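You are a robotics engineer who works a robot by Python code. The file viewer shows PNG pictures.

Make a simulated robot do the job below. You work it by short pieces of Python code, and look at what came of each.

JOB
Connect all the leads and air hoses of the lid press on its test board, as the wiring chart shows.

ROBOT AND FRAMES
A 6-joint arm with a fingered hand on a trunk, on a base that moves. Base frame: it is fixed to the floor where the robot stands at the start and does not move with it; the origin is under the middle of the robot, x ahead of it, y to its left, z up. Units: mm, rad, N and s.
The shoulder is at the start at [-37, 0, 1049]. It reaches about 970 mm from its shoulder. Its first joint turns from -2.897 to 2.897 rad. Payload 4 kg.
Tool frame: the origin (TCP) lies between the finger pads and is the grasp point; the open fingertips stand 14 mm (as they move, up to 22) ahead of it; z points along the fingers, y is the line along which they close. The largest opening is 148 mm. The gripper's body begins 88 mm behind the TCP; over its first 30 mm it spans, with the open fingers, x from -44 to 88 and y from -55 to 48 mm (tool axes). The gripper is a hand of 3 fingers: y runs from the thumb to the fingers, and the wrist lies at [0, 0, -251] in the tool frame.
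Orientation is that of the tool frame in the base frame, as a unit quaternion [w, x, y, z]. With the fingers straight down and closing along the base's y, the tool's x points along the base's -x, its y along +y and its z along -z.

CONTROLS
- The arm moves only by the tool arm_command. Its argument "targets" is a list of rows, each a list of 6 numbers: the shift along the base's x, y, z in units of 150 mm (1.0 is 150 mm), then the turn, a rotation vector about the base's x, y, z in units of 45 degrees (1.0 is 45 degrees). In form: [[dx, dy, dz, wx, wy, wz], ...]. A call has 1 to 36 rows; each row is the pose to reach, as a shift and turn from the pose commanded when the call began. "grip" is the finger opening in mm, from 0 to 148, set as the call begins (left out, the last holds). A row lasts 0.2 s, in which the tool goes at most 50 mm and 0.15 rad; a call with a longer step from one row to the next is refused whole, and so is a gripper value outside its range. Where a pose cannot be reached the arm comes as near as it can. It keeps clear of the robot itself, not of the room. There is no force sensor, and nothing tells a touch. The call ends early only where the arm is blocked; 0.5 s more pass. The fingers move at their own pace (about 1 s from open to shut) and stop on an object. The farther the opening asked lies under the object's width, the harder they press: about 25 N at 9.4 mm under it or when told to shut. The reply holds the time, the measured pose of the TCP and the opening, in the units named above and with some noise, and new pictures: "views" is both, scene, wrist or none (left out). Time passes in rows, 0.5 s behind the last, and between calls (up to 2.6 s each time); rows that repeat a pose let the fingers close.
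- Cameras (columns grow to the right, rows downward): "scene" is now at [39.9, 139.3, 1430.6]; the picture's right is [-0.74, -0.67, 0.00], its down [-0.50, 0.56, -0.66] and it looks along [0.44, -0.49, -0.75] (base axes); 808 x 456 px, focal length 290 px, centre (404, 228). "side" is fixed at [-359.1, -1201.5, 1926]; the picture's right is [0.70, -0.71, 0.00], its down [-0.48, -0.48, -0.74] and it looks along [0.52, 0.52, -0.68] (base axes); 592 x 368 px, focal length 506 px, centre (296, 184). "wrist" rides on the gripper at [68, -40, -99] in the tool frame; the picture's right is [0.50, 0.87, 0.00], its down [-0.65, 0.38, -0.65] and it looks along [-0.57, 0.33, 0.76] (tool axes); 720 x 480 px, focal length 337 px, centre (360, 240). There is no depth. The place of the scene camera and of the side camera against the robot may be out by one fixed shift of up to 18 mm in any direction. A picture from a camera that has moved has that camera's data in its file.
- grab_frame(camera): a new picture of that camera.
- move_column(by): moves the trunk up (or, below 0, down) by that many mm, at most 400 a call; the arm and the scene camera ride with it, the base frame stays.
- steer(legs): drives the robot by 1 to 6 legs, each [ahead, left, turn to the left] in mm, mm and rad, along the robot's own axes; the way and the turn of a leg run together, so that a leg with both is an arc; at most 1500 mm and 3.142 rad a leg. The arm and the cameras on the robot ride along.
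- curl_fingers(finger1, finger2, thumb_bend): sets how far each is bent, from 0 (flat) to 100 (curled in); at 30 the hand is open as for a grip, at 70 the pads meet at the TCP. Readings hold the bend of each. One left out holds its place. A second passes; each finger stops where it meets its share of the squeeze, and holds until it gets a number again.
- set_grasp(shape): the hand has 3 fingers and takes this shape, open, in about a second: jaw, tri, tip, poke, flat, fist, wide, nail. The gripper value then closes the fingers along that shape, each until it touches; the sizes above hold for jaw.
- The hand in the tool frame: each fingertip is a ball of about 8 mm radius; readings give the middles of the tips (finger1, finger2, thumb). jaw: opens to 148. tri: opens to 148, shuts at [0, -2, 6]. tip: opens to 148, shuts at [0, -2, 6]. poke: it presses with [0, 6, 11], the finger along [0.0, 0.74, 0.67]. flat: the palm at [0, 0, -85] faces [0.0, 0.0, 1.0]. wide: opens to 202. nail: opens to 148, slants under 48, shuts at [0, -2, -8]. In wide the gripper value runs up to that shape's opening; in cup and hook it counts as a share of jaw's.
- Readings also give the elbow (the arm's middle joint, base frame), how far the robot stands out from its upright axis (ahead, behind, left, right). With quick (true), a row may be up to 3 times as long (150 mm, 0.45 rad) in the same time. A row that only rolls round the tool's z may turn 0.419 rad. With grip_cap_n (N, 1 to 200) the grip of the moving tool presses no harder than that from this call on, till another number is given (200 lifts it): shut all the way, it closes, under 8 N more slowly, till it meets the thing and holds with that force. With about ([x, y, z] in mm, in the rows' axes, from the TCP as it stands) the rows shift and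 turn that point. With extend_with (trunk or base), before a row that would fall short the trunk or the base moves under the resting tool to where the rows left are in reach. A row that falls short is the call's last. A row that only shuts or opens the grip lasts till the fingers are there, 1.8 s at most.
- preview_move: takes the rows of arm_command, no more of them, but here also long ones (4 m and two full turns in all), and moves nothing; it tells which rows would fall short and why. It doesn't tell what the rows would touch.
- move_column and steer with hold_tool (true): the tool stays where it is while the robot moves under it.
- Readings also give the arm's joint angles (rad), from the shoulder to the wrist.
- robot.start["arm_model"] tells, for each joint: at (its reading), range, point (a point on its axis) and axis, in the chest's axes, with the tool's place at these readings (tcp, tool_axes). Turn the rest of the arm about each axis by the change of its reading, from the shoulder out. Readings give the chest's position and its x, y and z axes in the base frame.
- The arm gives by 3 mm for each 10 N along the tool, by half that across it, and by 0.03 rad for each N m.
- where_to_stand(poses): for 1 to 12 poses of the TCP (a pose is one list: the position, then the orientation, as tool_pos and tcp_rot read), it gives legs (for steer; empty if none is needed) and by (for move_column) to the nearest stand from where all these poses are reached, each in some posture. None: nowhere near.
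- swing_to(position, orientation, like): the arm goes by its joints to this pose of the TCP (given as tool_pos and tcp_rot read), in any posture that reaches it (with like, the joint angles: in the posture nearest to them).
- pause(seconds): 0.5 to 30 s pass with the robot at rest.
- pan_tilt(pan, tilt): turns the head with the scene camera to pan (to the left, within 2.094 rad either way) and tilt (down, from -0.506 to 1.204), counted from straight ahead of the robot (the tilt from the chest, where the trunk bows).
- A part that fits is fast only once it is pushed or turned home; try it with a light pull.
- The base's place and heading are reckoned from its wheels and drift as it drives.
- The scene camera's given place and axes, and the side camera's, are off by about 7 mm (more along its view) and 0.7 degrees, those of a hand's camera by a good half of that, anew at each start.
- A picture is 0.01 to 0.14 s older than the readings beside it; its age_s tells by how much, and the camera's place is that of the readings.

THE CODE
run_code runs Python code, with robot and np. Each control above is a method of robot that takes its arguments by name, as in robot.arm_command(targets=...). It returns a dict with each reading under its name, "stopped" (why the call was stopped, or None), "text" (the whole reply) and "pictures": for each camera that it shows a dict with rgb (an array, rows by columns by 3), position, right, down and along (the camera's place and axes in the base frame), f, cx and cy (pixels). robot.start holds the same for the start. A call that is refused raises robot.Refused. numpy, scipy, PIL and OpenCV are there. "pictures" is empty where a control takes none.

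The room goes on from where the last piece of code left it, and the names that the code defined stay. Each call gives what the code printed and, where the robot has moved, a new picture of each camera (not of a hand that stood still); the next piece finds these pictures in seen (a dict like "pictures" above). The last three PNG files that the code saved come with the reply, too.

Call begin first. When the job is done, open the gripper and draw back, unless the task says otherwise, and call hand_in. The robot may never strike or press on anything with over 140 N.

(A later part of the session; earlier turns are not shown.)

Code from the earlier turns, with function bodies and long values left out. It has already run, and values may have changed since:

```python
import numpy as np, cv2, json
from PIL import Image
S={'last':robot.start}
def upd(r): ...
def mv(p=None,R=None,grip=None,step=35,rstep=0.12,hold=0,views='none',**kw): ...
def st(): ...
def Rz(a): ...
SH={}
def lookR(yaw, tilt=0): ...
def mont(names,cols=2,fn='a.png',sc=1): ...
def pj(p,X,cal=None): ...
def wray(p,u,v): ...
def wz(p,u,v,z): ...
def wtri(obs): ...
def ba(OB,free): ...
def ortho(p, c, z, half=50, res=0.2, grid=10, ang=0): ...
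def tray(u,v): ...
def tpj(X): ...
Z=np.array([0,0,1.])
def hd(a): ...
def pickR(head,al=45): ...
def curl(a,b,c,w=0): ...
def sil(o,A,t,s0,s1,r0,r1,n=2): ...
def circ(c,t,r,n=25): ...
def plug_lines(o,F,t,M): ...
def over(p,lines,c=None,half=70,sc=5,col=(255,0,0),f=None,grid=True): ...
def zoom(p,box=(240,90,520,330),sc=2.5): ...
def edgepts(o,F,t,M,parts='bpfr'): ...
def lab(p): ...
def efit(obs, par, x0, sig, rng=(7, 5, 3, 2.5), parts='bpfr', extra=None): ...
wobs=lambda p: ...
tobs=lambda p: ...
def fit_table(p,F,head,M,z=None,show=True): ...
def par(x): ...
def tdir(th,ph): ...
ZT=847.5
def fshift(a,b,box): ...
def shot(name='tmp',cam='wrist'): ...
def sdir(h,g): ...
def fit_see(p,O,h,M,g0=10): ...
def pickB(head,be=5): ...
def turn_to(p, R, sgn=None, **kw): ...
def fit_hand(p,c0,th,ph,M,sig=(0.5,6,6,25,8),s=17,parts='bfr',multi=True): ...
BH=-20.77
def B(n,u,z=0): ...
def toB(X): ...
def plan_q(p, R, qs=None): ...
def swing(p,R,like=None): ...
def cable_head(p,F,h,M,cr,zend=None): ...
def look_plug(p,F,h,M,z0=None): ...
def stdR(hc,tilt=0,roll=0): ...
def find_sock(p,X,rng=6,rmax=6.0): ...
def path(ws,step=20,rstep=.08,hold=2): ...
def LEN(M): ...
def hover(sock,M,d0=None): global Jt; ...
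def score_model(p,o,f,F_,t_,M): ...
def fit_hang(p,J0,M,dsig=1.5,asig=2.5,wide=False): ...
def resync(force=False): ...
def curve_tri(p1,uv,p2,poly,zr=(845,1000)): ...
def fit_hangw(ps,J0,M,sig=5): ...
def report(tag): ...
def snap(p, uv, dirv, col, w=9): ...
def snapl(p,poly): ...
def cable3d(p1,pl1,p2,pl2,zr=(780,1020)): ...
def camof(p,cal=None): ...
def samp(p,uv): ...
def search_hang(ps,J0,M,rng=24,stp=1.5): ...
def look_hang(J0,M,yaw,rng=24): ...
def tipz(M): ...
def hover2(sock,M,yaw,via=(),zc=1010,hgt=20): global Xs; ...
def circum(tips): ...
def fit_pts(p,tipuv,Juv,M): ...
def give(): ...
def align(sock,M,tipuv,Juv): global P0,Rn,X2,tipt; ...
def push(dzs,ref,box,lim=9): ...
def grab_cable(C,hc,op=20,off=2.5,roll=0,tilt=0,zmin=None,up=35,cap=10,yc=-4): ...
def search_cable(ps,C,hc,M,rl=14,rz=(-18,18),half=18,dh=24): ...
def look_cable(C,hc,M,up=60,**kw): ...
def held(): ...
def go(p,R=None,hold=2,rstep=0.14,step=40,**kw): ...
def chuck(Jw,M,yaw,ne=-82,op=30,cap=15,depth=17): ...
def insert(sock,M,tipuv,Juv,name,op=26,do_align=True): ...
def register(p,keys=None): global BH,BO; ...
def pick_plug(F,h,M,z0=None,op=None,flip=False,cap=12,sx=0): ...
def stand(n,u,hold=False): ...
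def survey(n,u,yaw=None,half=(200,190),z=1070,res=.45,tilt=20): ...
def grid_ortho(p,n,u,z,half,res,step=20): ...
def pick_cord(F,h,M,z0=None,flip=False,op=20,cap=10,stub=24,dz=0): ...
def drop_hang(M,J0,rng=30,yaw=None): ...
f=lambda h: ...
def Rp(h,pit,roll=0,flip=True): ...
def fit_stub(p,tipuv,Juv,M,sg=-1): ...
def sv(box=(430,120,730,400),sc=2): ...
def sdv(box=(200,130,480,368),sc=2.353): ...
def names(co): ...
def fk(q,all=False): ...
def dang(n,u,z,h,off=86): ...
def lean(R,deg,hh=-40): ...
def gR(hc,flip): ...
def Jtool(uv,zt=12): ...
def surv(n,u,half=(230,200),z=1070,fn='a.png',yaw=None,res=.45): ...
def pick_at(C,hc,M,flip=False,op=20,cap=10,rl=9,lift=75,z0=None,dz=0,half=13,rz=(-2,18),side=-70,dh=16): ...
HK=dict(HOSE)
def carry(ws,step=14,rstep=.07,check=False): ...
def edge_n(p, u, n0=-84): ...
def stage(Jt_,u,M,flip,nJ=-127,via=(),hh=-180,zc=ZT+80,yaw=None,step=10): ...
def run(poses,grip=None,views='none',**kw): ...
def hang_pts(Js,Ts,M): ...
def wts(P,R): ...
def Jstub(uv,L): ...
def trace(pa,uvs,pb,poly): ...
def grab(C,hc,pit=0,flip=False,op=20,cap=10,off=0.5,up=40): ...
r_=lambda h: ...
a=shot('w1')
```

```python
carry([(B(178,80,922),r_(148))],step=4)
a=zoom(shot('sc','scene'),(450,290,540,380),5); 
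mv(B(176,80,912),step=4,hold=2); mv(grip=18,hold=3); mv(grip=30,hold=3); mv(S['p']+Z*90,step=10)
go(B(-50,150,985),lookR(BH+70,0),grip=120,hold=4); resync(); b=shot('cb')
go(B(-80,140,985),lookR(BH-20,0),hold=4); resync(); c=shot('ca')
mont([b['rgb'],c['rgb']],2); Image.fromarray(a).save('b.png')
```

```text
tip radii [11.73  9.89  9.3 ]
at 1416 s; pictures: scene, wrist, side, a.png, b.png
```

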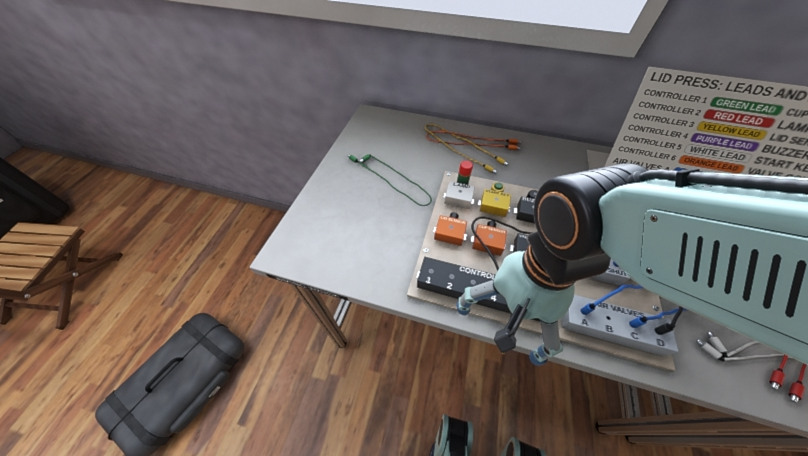

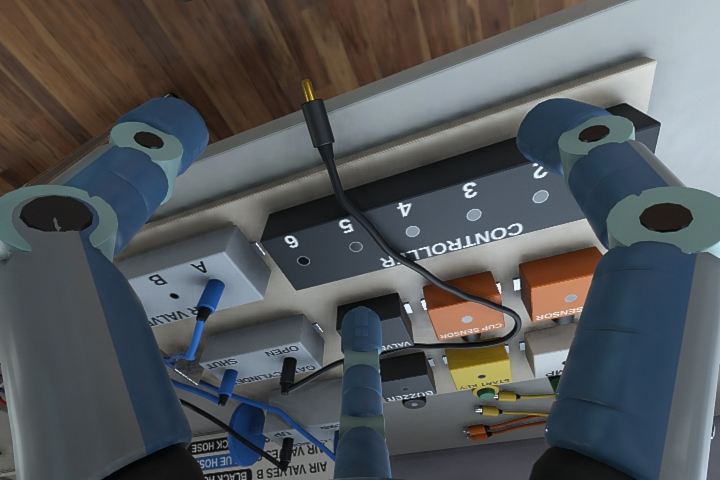

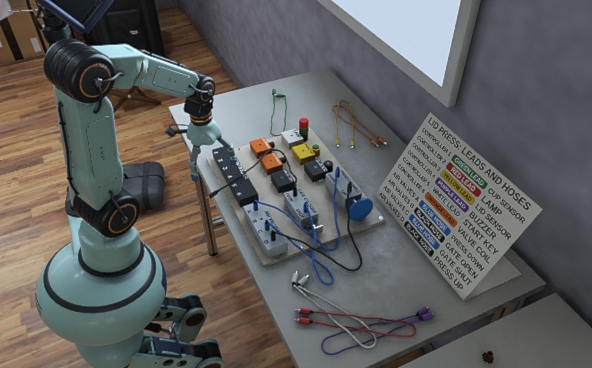

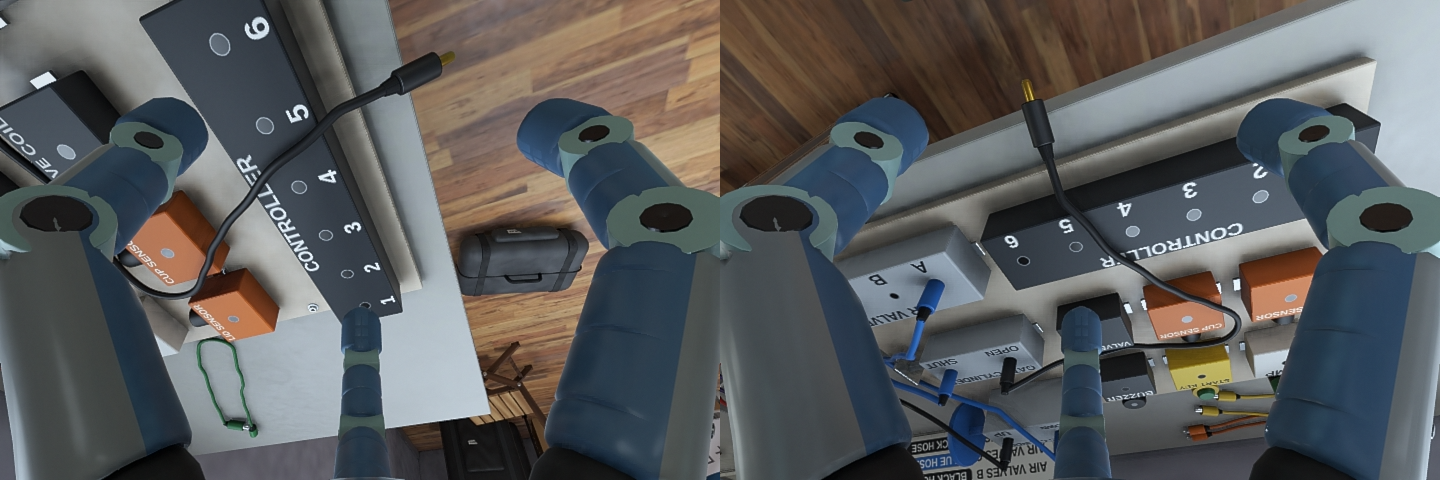

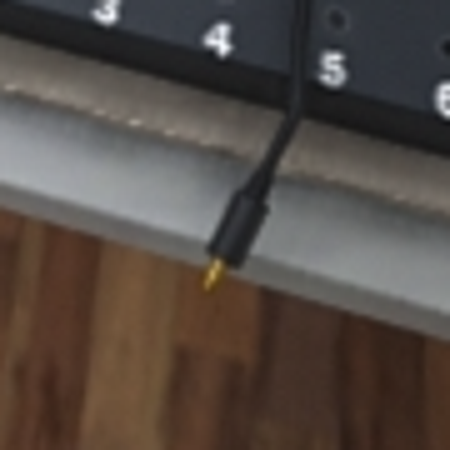

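```python
poly=[(225,228),(247,203),(270,168),(295,150),(318,130),(335,112),(355,103),(380,92),(400,83),(437,65),(452,57)]
pts=trace(SH['ca'],[(308,84),(327,158),(333,178),(341,198),(355,214),(375,234),(395,256)],SH['cb'],poly)
```

```text
(308, 84) [-108.74  163.45  869.  ] 0.1
(327, 158) [-70.2 166.4 890.5] 0.2
(333, 178) [-58.21 167.19 895.  ] 0.1
(341, 198) [-44.28 167.28 898.  ] 0.2
(355, 214) [-30.4  162.74 900.  ] 0.1
(375, 234) [-10.02 155.46 901.  ] 0.2
(395, 256) [ 12.88 147.8  903.5 ] 0.3
at 1416 s; pictures: none, as the robot has not moved
```

```python
C=B(-16,157.5,900.7); hc=BH-161
R=gR(hc,False); G=np.r_[C[:2],894.8+18.3]-R@[0,-4,0]
go(G+Z*60,R,grip=20,hold=2); mv(G+Z*25,hold=3); resync(); mv(G,R,step=4,hold=2); a=zoom(shot(),(248,30,473,255),2)
mv(grip=0,hold=4,grip_cap_n=10); held(); mv(G+Z*50,step=6,hold=2); b=zoom(shot(),(248,30,473,255),2); held()
mont([a,b],2,'b.png'); st()
```

```text
tip radii [ 8.9  10.82  6.4 ]
tip radii [5.1  6.22 3.57]
t 1425.3 pos [ 305.2 -260.   963.3] err [0.64 1.19 0.2 ] rerr [-0.11  0.35 -0.06] g 0.0 q [-0.363, -0.026, 0.0, 2.147, -0.087, 0.857, -1.489]
at 1426 s; pictures: scene, wrist, side, b.png
```

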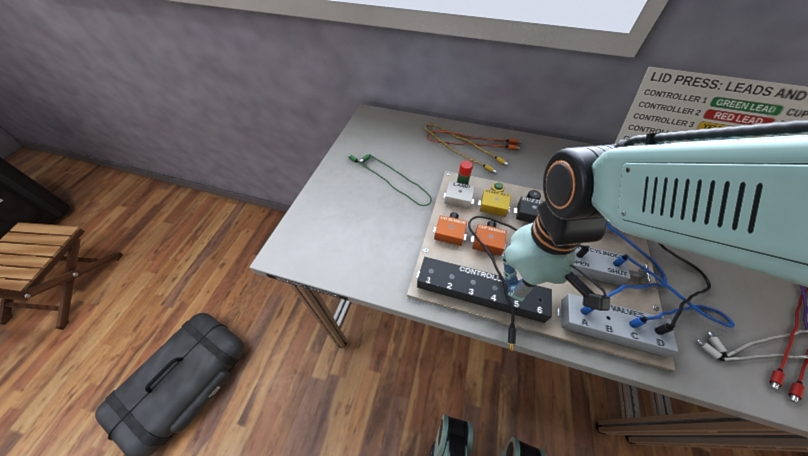

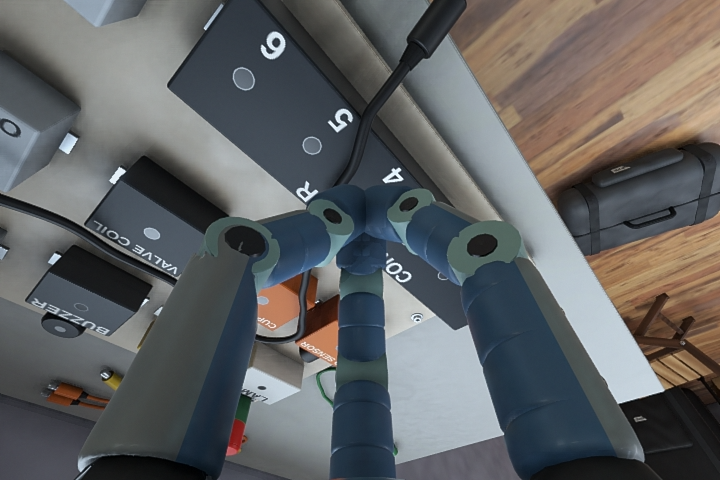

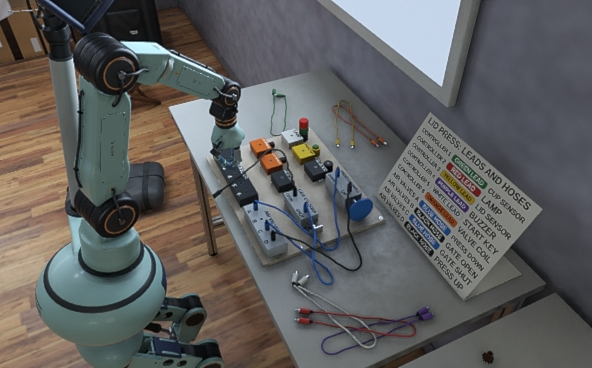

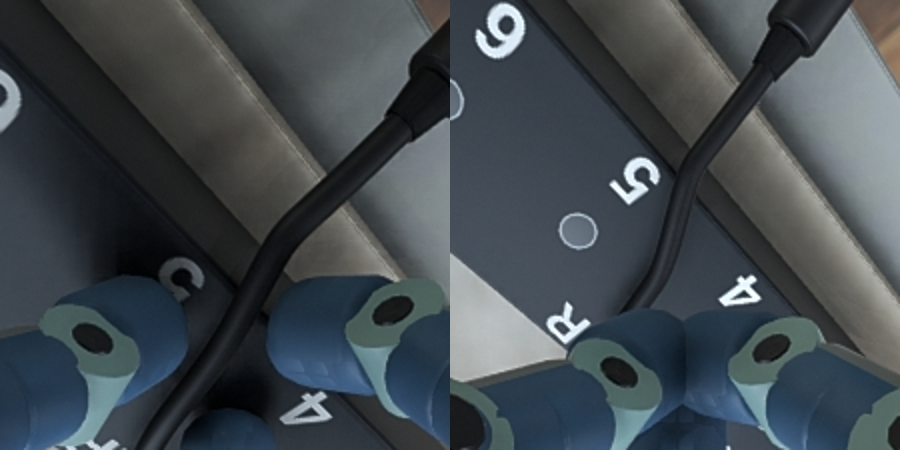

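```python
C=B(-56,170,894)
go(C+Z*75,lookR(BH+60,0),grip=110,hold=4); resync(); a=shot('lc0')
go(C+Z*75,gR(BH-175,False),hold=4); resync(); b=shot('lc1')
C1,h1,sl,ims=search_cable([a,b],C,BH-175,HK,rl=14,rz=(-12,12),half=9); mont(ims,2)
```

```text
cable [-55.74 172.99 901.  ] head-BH -159 slope -30 score 53
at 1431 s; pictures: scene, wrist, side, a.png
```

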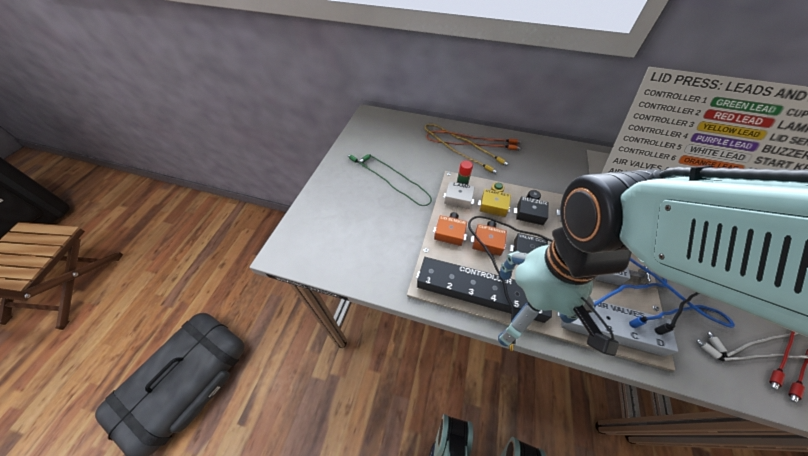

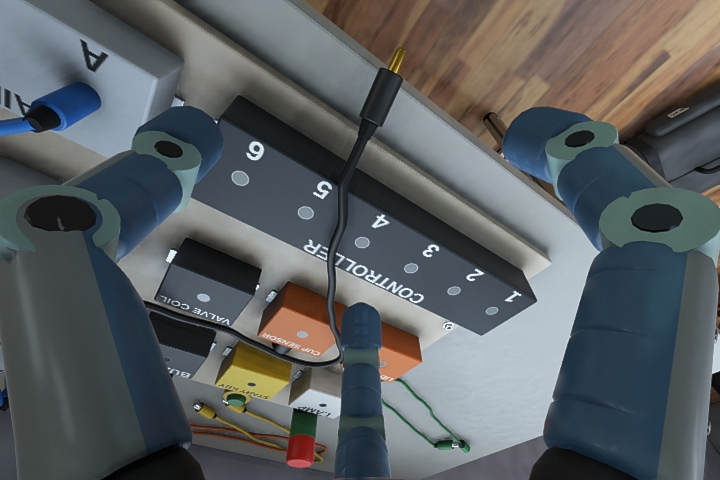

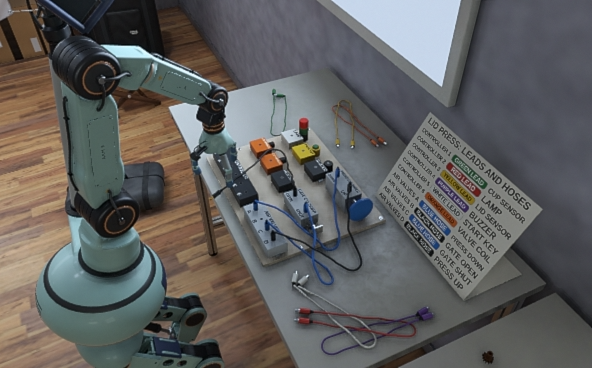

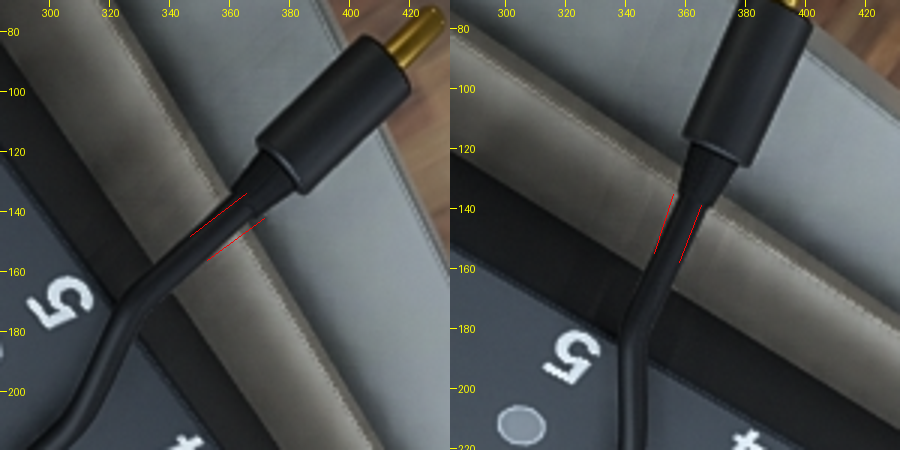

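```python
J_,e1=wtri([(a,364.5,138),(b,363,138)]); K_,e2=wtri([(a,326,171),(b,343,181)]); print(toB(J_),e1,toB(K_),e2)
d_=(J_-K_)/np.linalg.norm(J_-K_); hc=np.degrees(np.arctan2(d_[1],d_[0])); print(hc-BH,np.degrees(np.arcsin(-d_[2])))
grab(J_-d_*16,hc,pit=10,flip=False,op=18)
carry([(S['p']+Z*50,S['R'])],step=6); Image.fromarray(zoom(shot(),(220,20,520,320),2)).save('a.png'); st()
```

```text
[-58.03 170.76 890.53] [[-0.1, 0.4], [-0.1, -0.4]] [-28.66 164.57 890.07] [[0.0, -0.3], [0.1, 0.3]]
191.90154174525279 -0.8885798642911962
tip radii [ 8.1  12.55  7.6 ]
tip radii [ 6.48 11.23  8.71]
t 1440.2 pos [ 275.9 -260.2  947.8] err [ 0.41  0.66 -0.36] rerr [-0.16 -0.23  0.22] g 0.6 q [-0.384, -0.164, 0.0, 2.391, -0.178, 0.579, -1.271]
at 1440 s; pictures: scene, wrist, side, b.png, a.png
```

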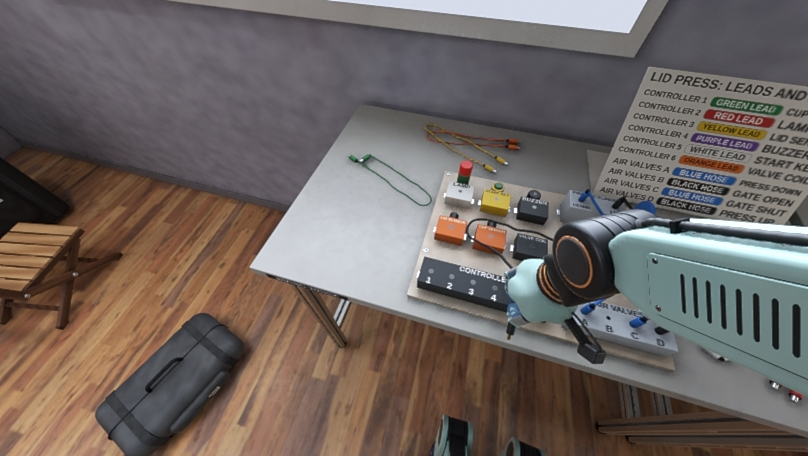

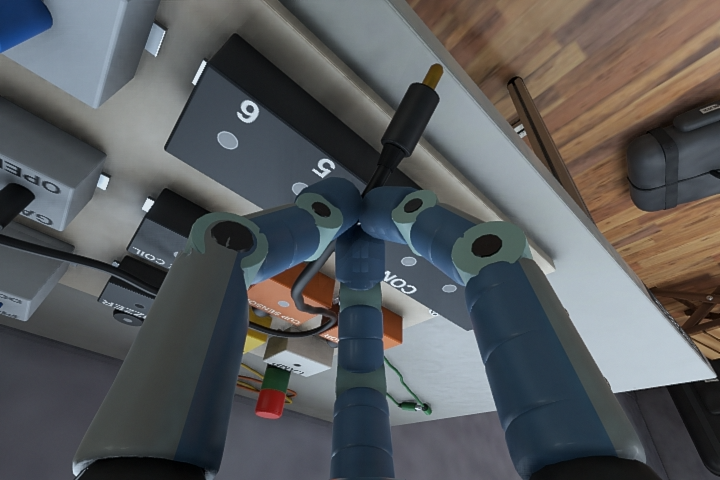

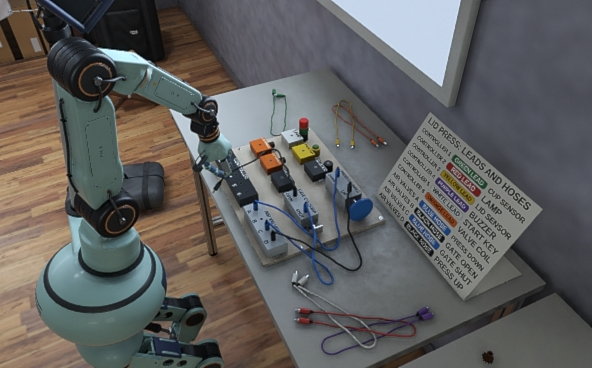

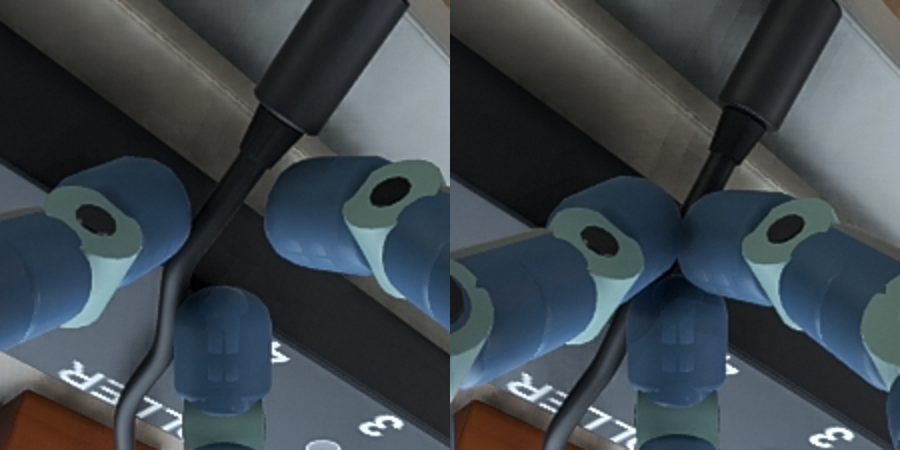

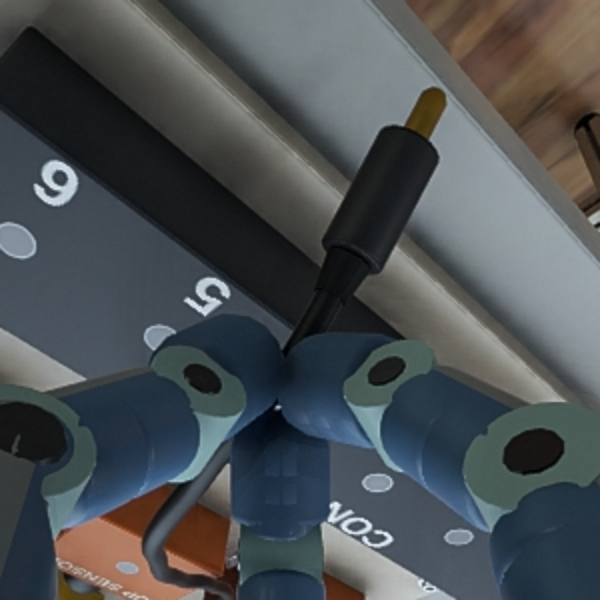

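```python
r_=lambda h:Rp(BH+h,0,flip=False)
carry([(B(-15,80,960),r_(175)),(B(10,-40,955),r_(150)),(B(30,-95,920),r_(135))],step=8)
a=zoom(shot(),(220,20,520,320),1.5)
mv(B(30,-95,ZT+21),step=5,hold=4); b=zoom(shot(),(220,20,520,320),1.5)
mv(S['p']+Z*50,step=6,hold=4); c=zoom(shot(),(220,20,520,320),1.5); held()
mont([a,b,c],3); st()
```

```text
tip radii [ 6.48 11.23  8.71]
tip radii [2.77 9.62 4.98]
t 1454.7 pos [437.9 -45.6 918.2] err [ 0.03  0.36 -0.3 ] rerr [-0.03  0.16  0.09] g 0.0 q [-0.78, 0.468, 0.0, 1.587, -0.152, 0.965, 0.07]
at 1455 s; pictures: scene, wrist, side, a.png
```

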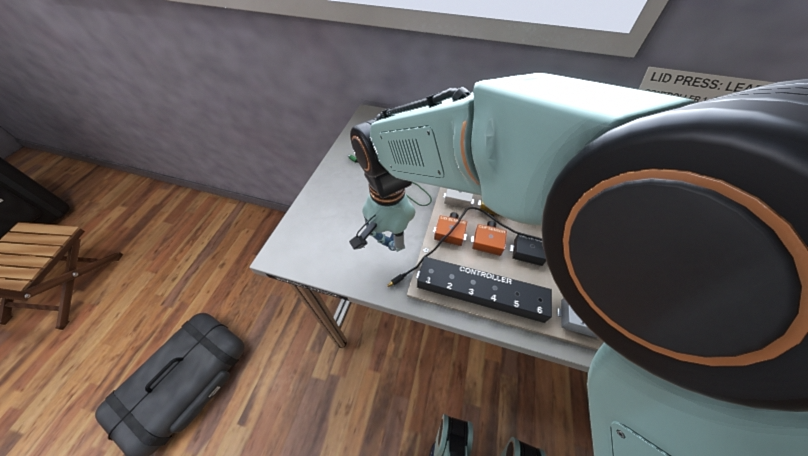

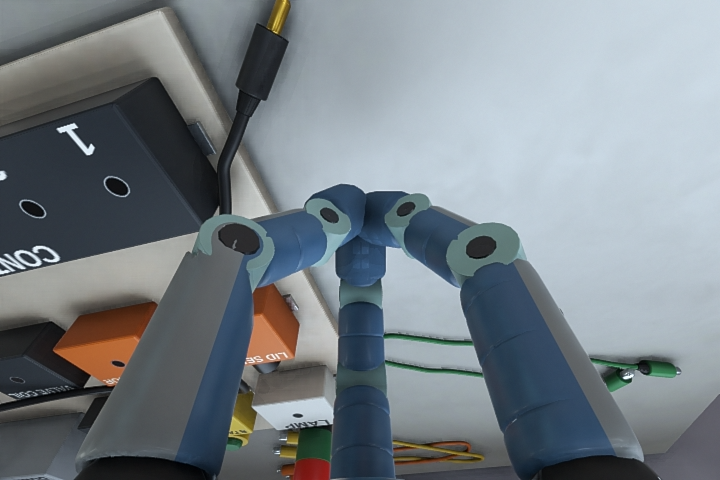

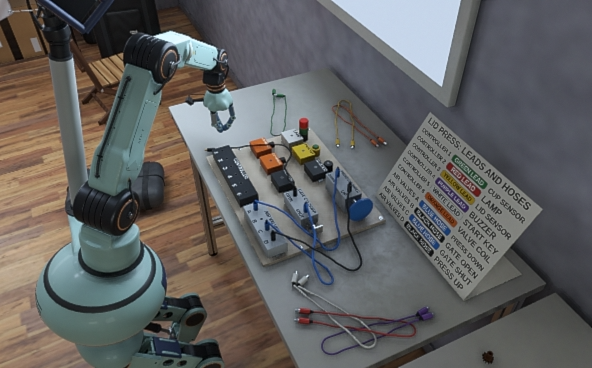

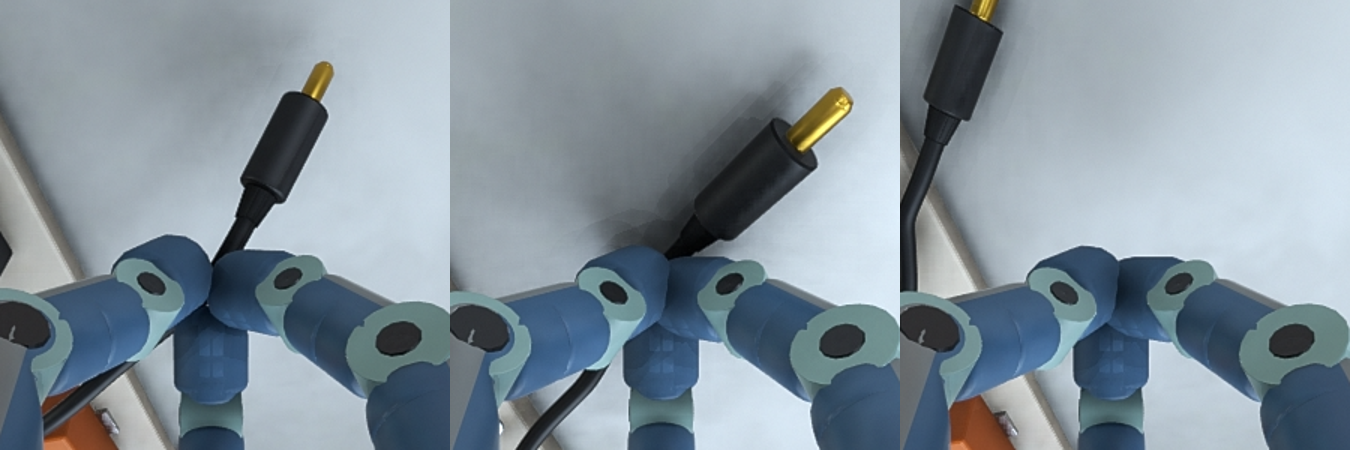

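```python
C=B(-5,-50,865)
go(C+Z*100,lookR(BH+30,0),grip=120,hold=4); resync(); a=shot('lc0')
go(C+Z*100,lookR(BH-60,0),hold=4); resync(); b=shot('lc1')
mont([a['rgb'],b['rgb']],2); st()
```

```text
t 1460.1 pos [389.6 -74.4 965.2] err [0.54 1.02 0.2 ] rerr [0.09 0.06 0.13] g 118.7 q [-0.777, 0.272, 0.0, 1.761, -0.148, 0.983, 0.845]
at 1460 s; pictures: scene, wrist, side, a.png
```

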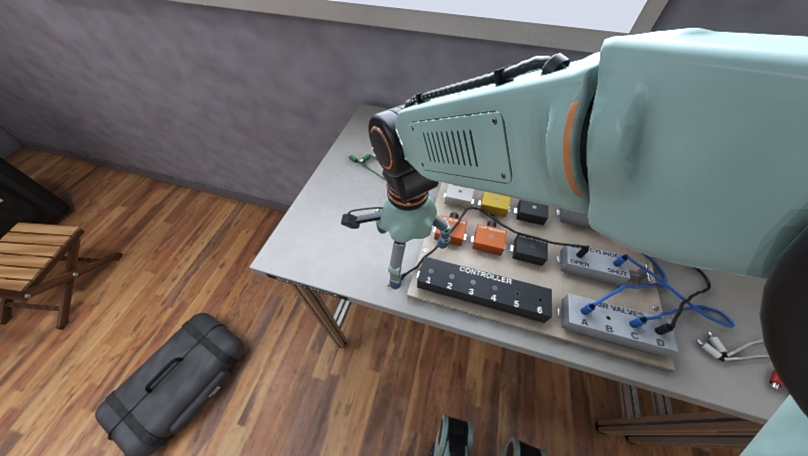

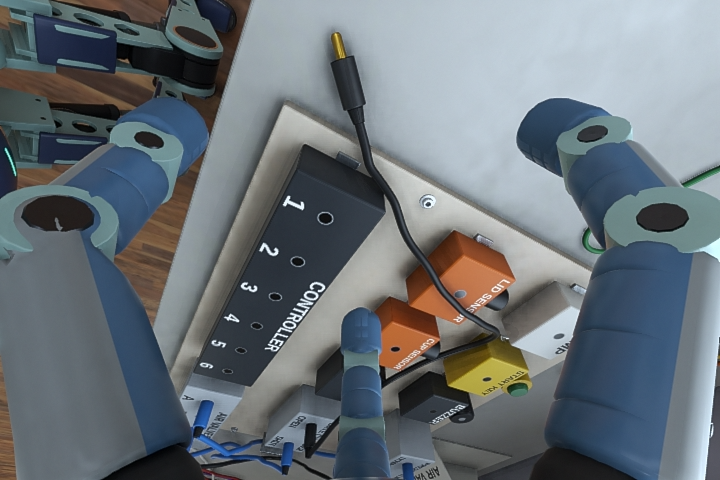

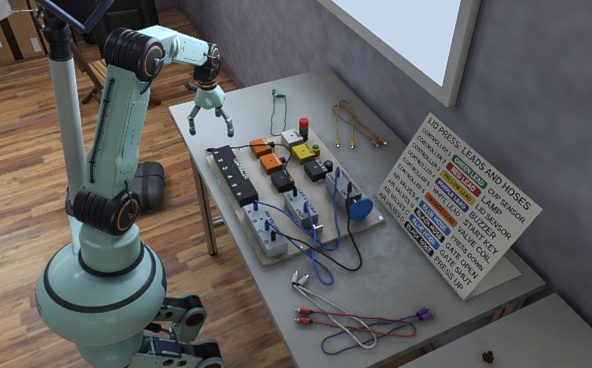

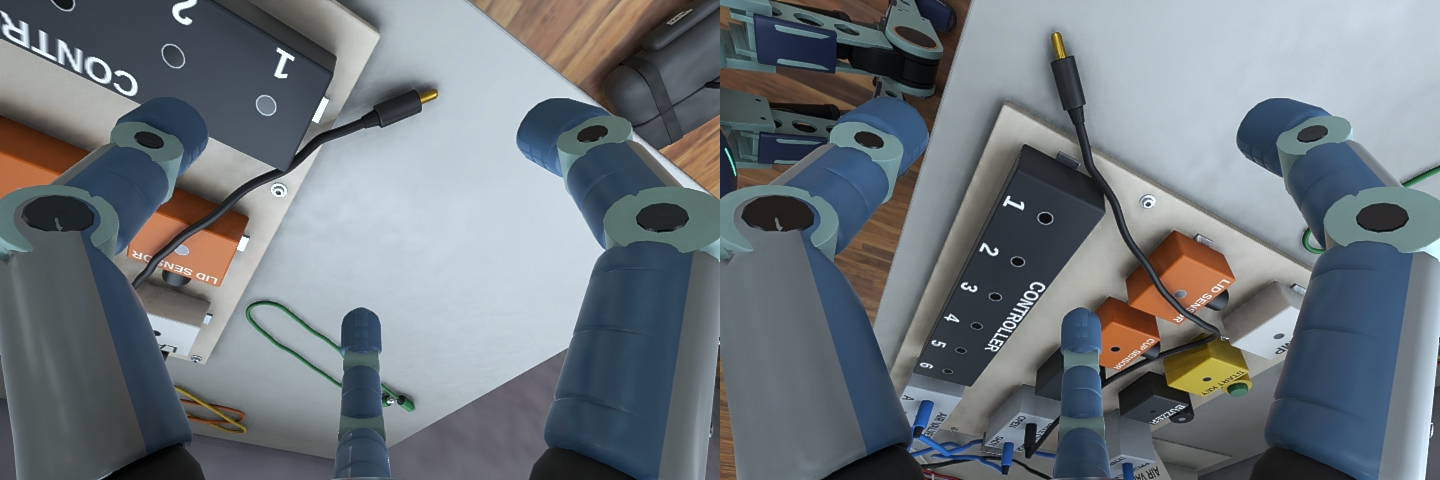

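```python
T_,_=wtri([(a,433,95),(b,337,37)]); J_,_=wtri([(a,364,122),(b,359,122)]); K_,_=wtri([(a,318,140),(b,370,166)]); print(toB(T_),toB(J_),toB(K_))
d_=T_-J_; d_[2]=0; d_/=np.linalg.norm(d_); hp=np.degrees(np.arctan2(d_[1],d_[0])); print(hp-BH)
pd=hd(hp+90); print('push dir',np.degrees(np.arctan2(pd[1],pd[0]))-BH)
Q=J_+d_*30; Q[2]=ZT+19.5
R=lookR(hp+90+180,0)   # the gap thumb/finger1 faces the push, camera on that side
go(Q-pd*32+Z*50,R,grip=0,hold=2); mv(Q-pd*32,step=6,hold=2); ims=[zoom(shot(),(220,0,520,260),1.5)]
for k in (-18,-10,-2,6):
    mv(Q+pd*k,step=3,hold=1); ims.append(zoom(shot(),(220,0,520,260),1.5))
mv(Q-pd*20,step=5); mv(S['p']+Z*60,step=10,hold=2); ims.append(zoom(shot(),(220,0,520,260),1.5)); mont(ims,3)
```

```text
[-38.14 -81.05 850.73] [ -7.05 -50.53 863.21] [ 13.02 -31.   869.28]
135.53068934864405
push dir -134.46931065135595
at 1476 s; pictures: scene, wrist, side, a.png
```

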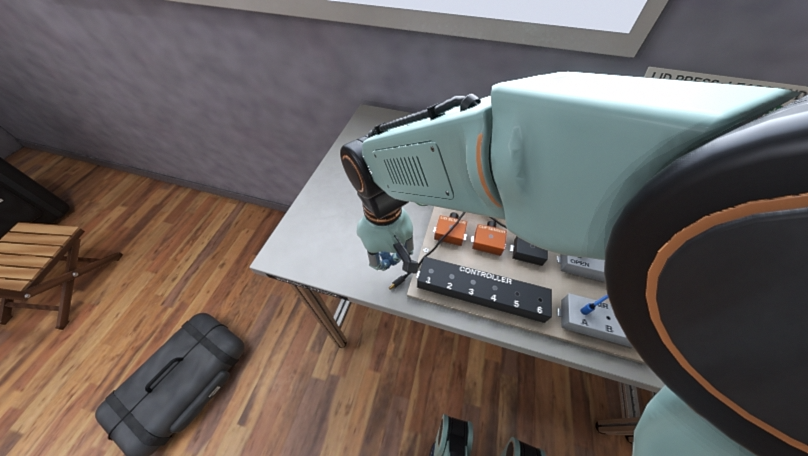

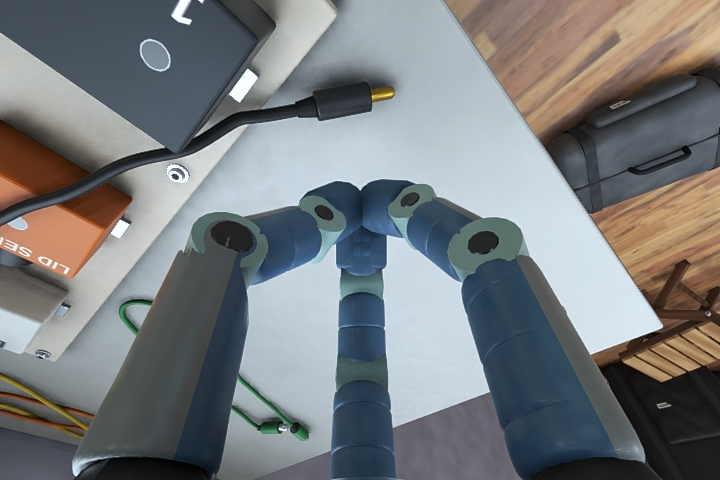

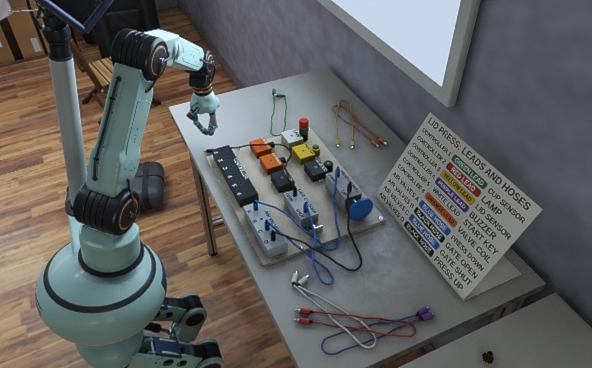

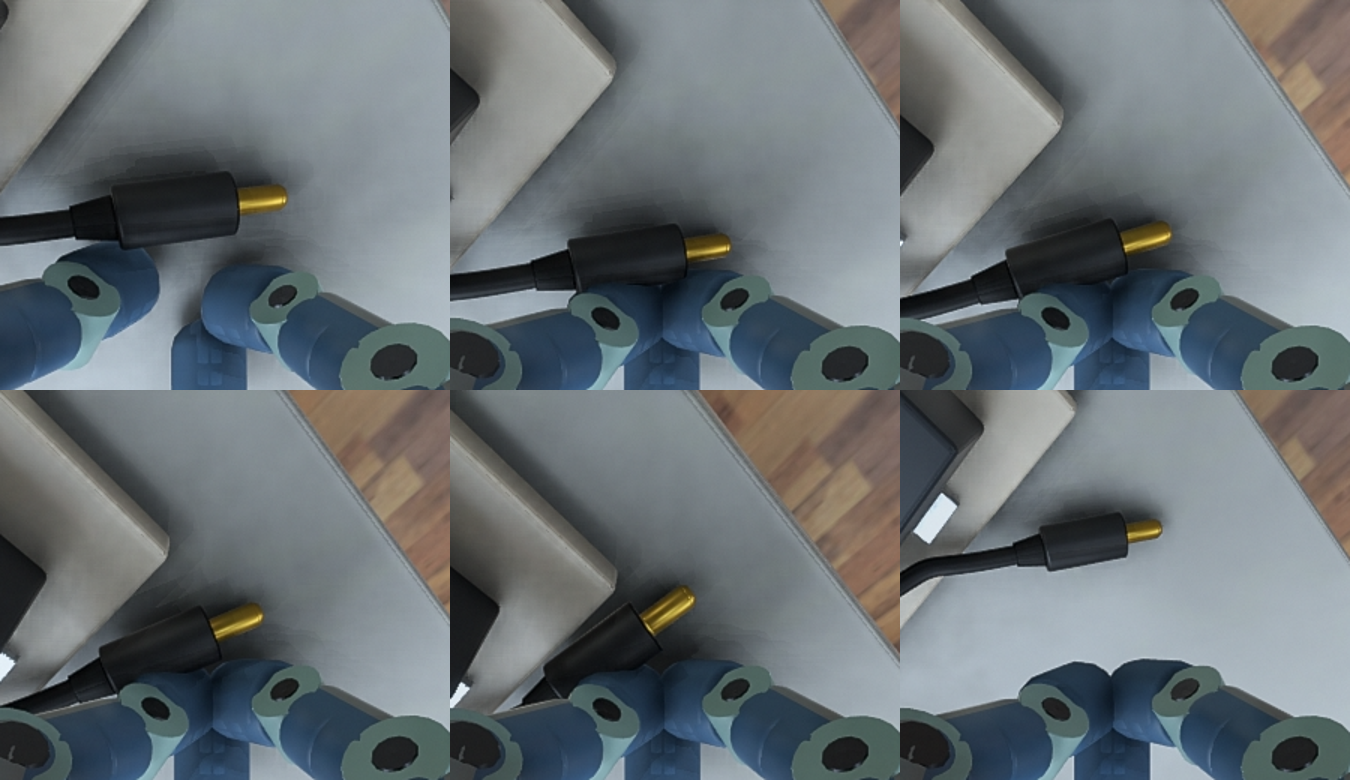

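```python
Pk,Rk=S['p'].copy(),S['R'].copy()
go(B(30,-60,1150),Rk); go(B(0,250,1250),lookR(BH,-10),grip=60); upd(robot.pause(seconds=30))
go(B(30,-60,1100),Rk,grip=0); go(Pk,Rk,hold=3); a=zoom(shot(),(220,0,520,260),1.5)
mv(Q-pd*30,step=6,hold=2); ims=[a]
for k in (-10,0):
    mv(Q+pd*k,step=3,hold=1); ims.append(zoom(shot(),(220,0,520,260),1.5))
mv(Q-pd*20,step=5); mv(S['p']+Z*60,step=10,hold=2); ims.append(zoom(shot(),(220,0,520,260),1.5)); mont(ims,4,sc=.85)
```

```text
at 1523 s; pictures: scene, wrist, side, a.png
```

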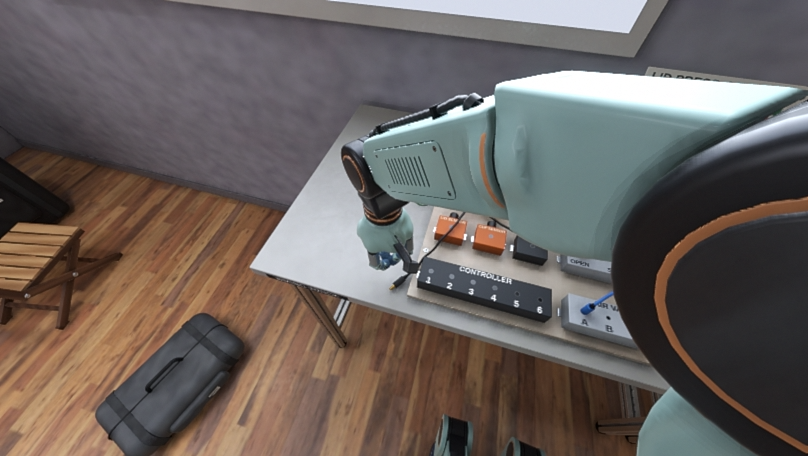

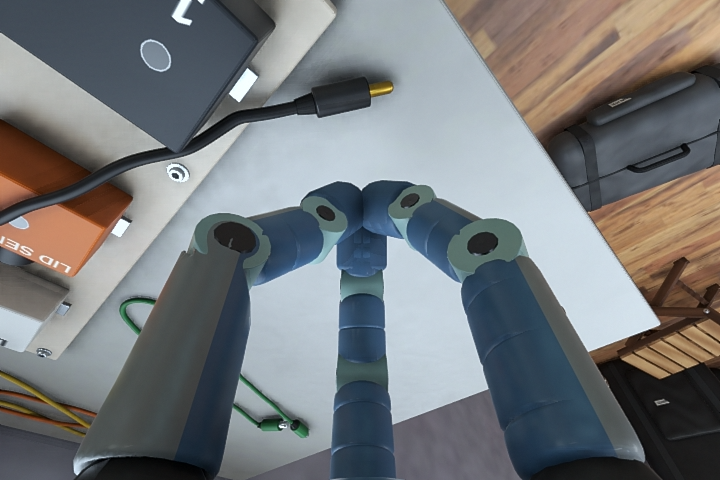

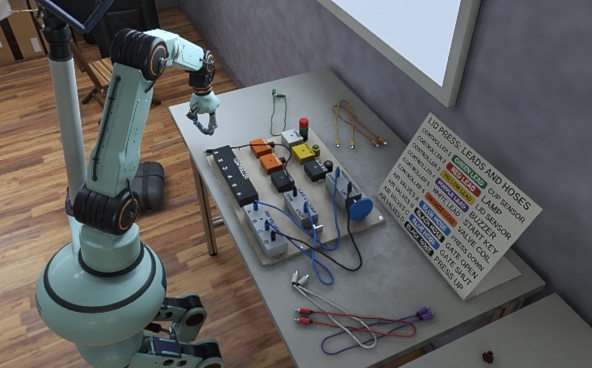

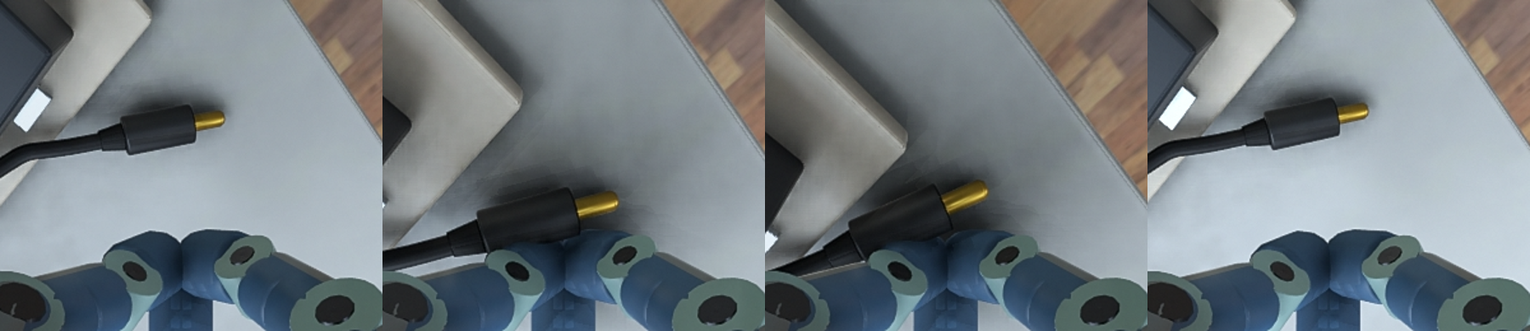

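```python
C=B(62,-8,882)
go(C+Z*85,gR(BH+150,False),grip=110,hold=4); resync(); b=shot('lc1')
go(C+Z*85,Rz(-80)@gR(BH+150,False),hold=4); resync(); a=shot('lc0')
C1,h1,sl,ims=search_cable([a,b],C,BH+150,HK,rl=14,rz=(-14,14),half=12); mont(ims,2)
```

```text
cable [ 61.    -6.27 884.  ] head-BH 150 slope 0 score 60
at 1528 s; pictures: scene, wrist, side, a.png
```

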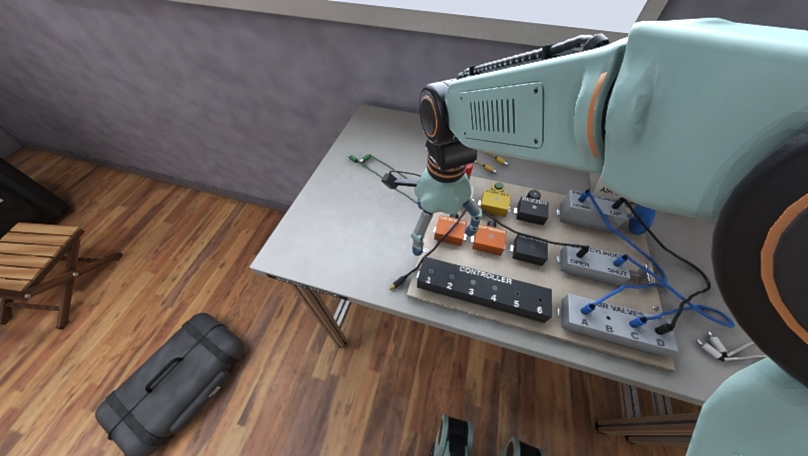

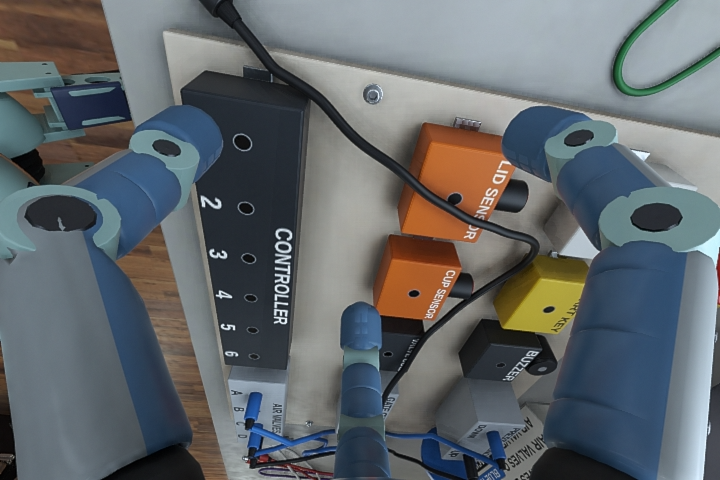

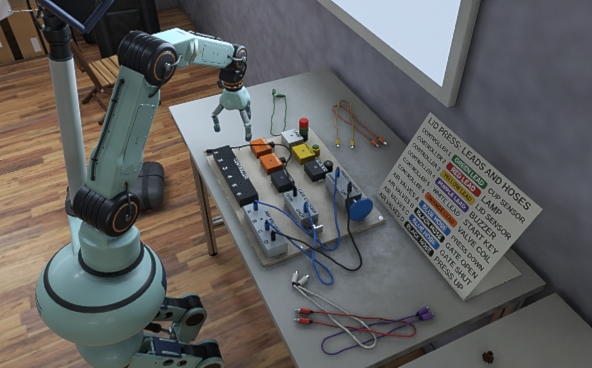

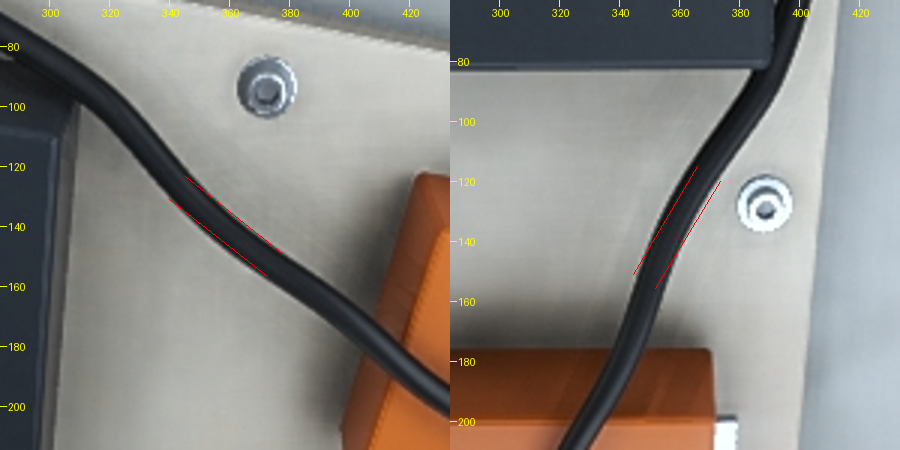

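```python
grab(C1+hd(h1)*3,h1,pit=0,flip=False,op=19,off=-1.0)
carry([(S['p']+Z*90,S['R'])],step=6); Image.fromarray(shot()['rgb']).save('a.png'); st()
```

```text
tip radii [10.78 10.18 10.31]
tip radii [ 9.78 10.26  9.2 ]
t 1538.7 pos [ 434.9 -134.5  980.3] err [-1.32  0.56 -0.2 ] rerr [-0.1   0.05  0.08] g 0.0 q [-0.63, 0.307, 0.0, 1.632, -0.122, 1.061, -0.368]
at 1539 s; pictures: scene, wrist, side, b.png, a.png
```

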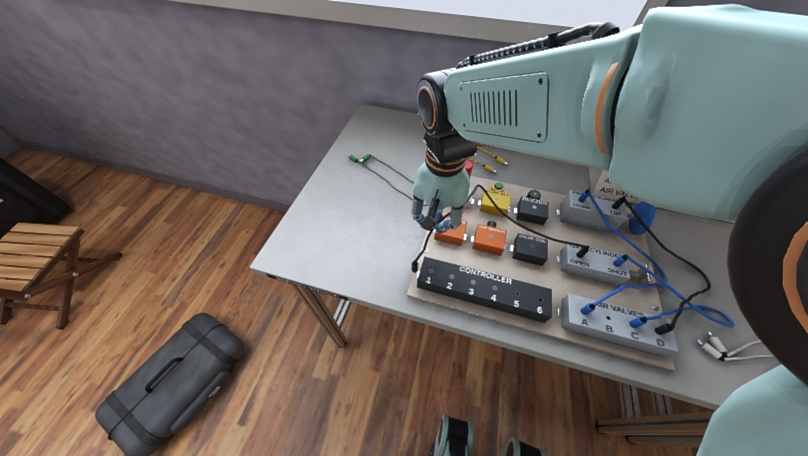

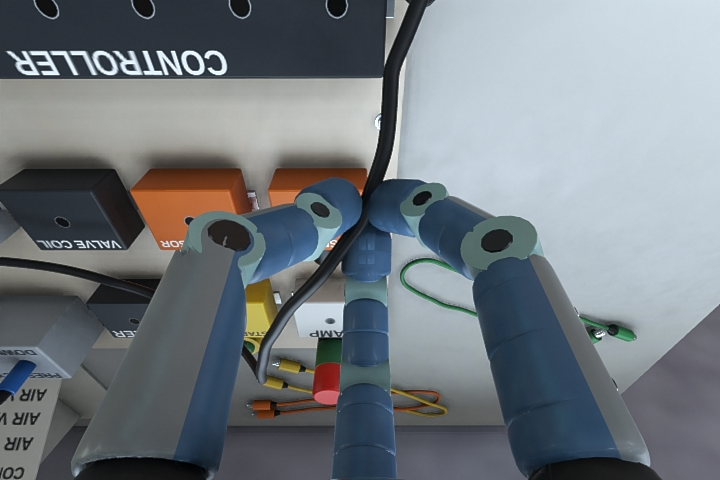

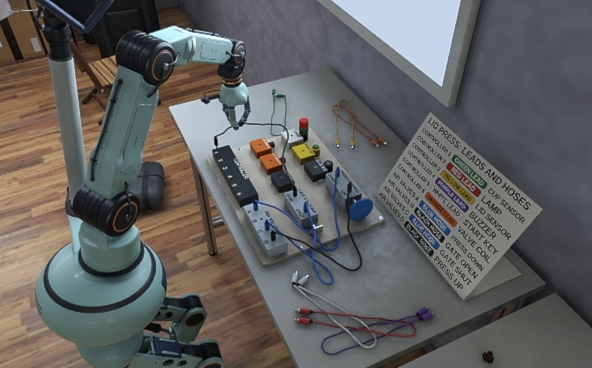

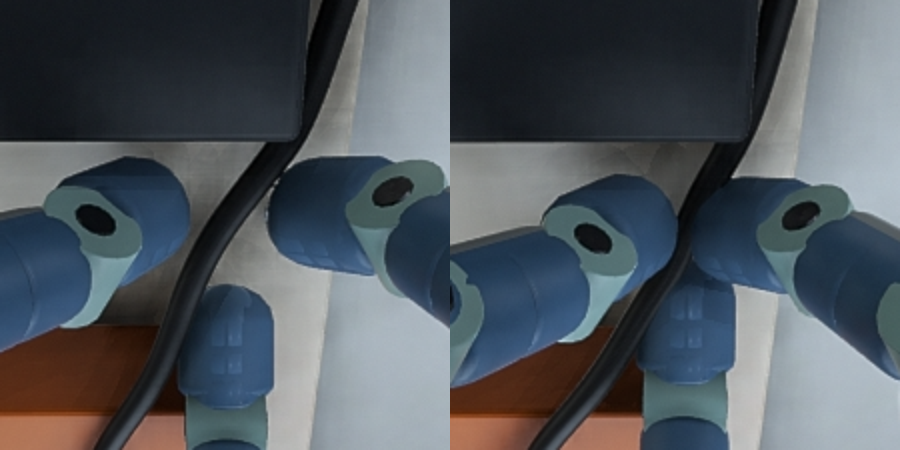

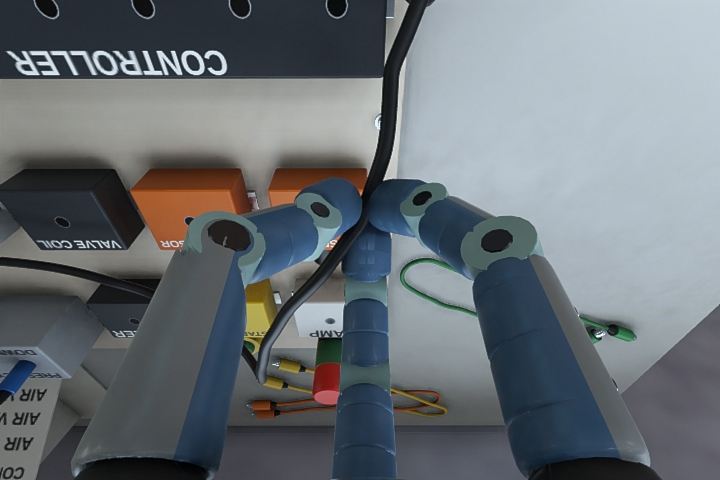

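```python
Jt_=Jstub((425,0),84); print(Jt_); ang=np.degrees(np.arctan2(-Jt_[1]-4,Jt_[0])); print(ang)
r_=lambda h:gR(BH+h,False)
via=[(B(30,20,1130),r_(150)),(B(-20,110,1230),r_(160)),(B(-50,300,1275),r_(185)),(B(-20,530,1200),r_(205)),(B(-10,610,1070),r_(200)),(B(-30,560,980),r_(185))]
Jw=stage(Jt_,535,HK,False,nJ=-130,hh=-180-ang,via=via,step=14,zc=ZT+100)
```

```text
[ 68.59 -12.34  59.  ]
6.933678395611811
tip radii [9.78 8.99 9.2 ]
J [  63.06 -567.21  810.56] B [-133.07  525.96  810.56] lean [ 3.21 -0.76] score [np.float32(12.1), np.float32(7.0)]
edge (np.float64(-78.0), np.float32(18.12534))
at 1572 s; pictures: scene, wrist, side, b.png, a.png
```

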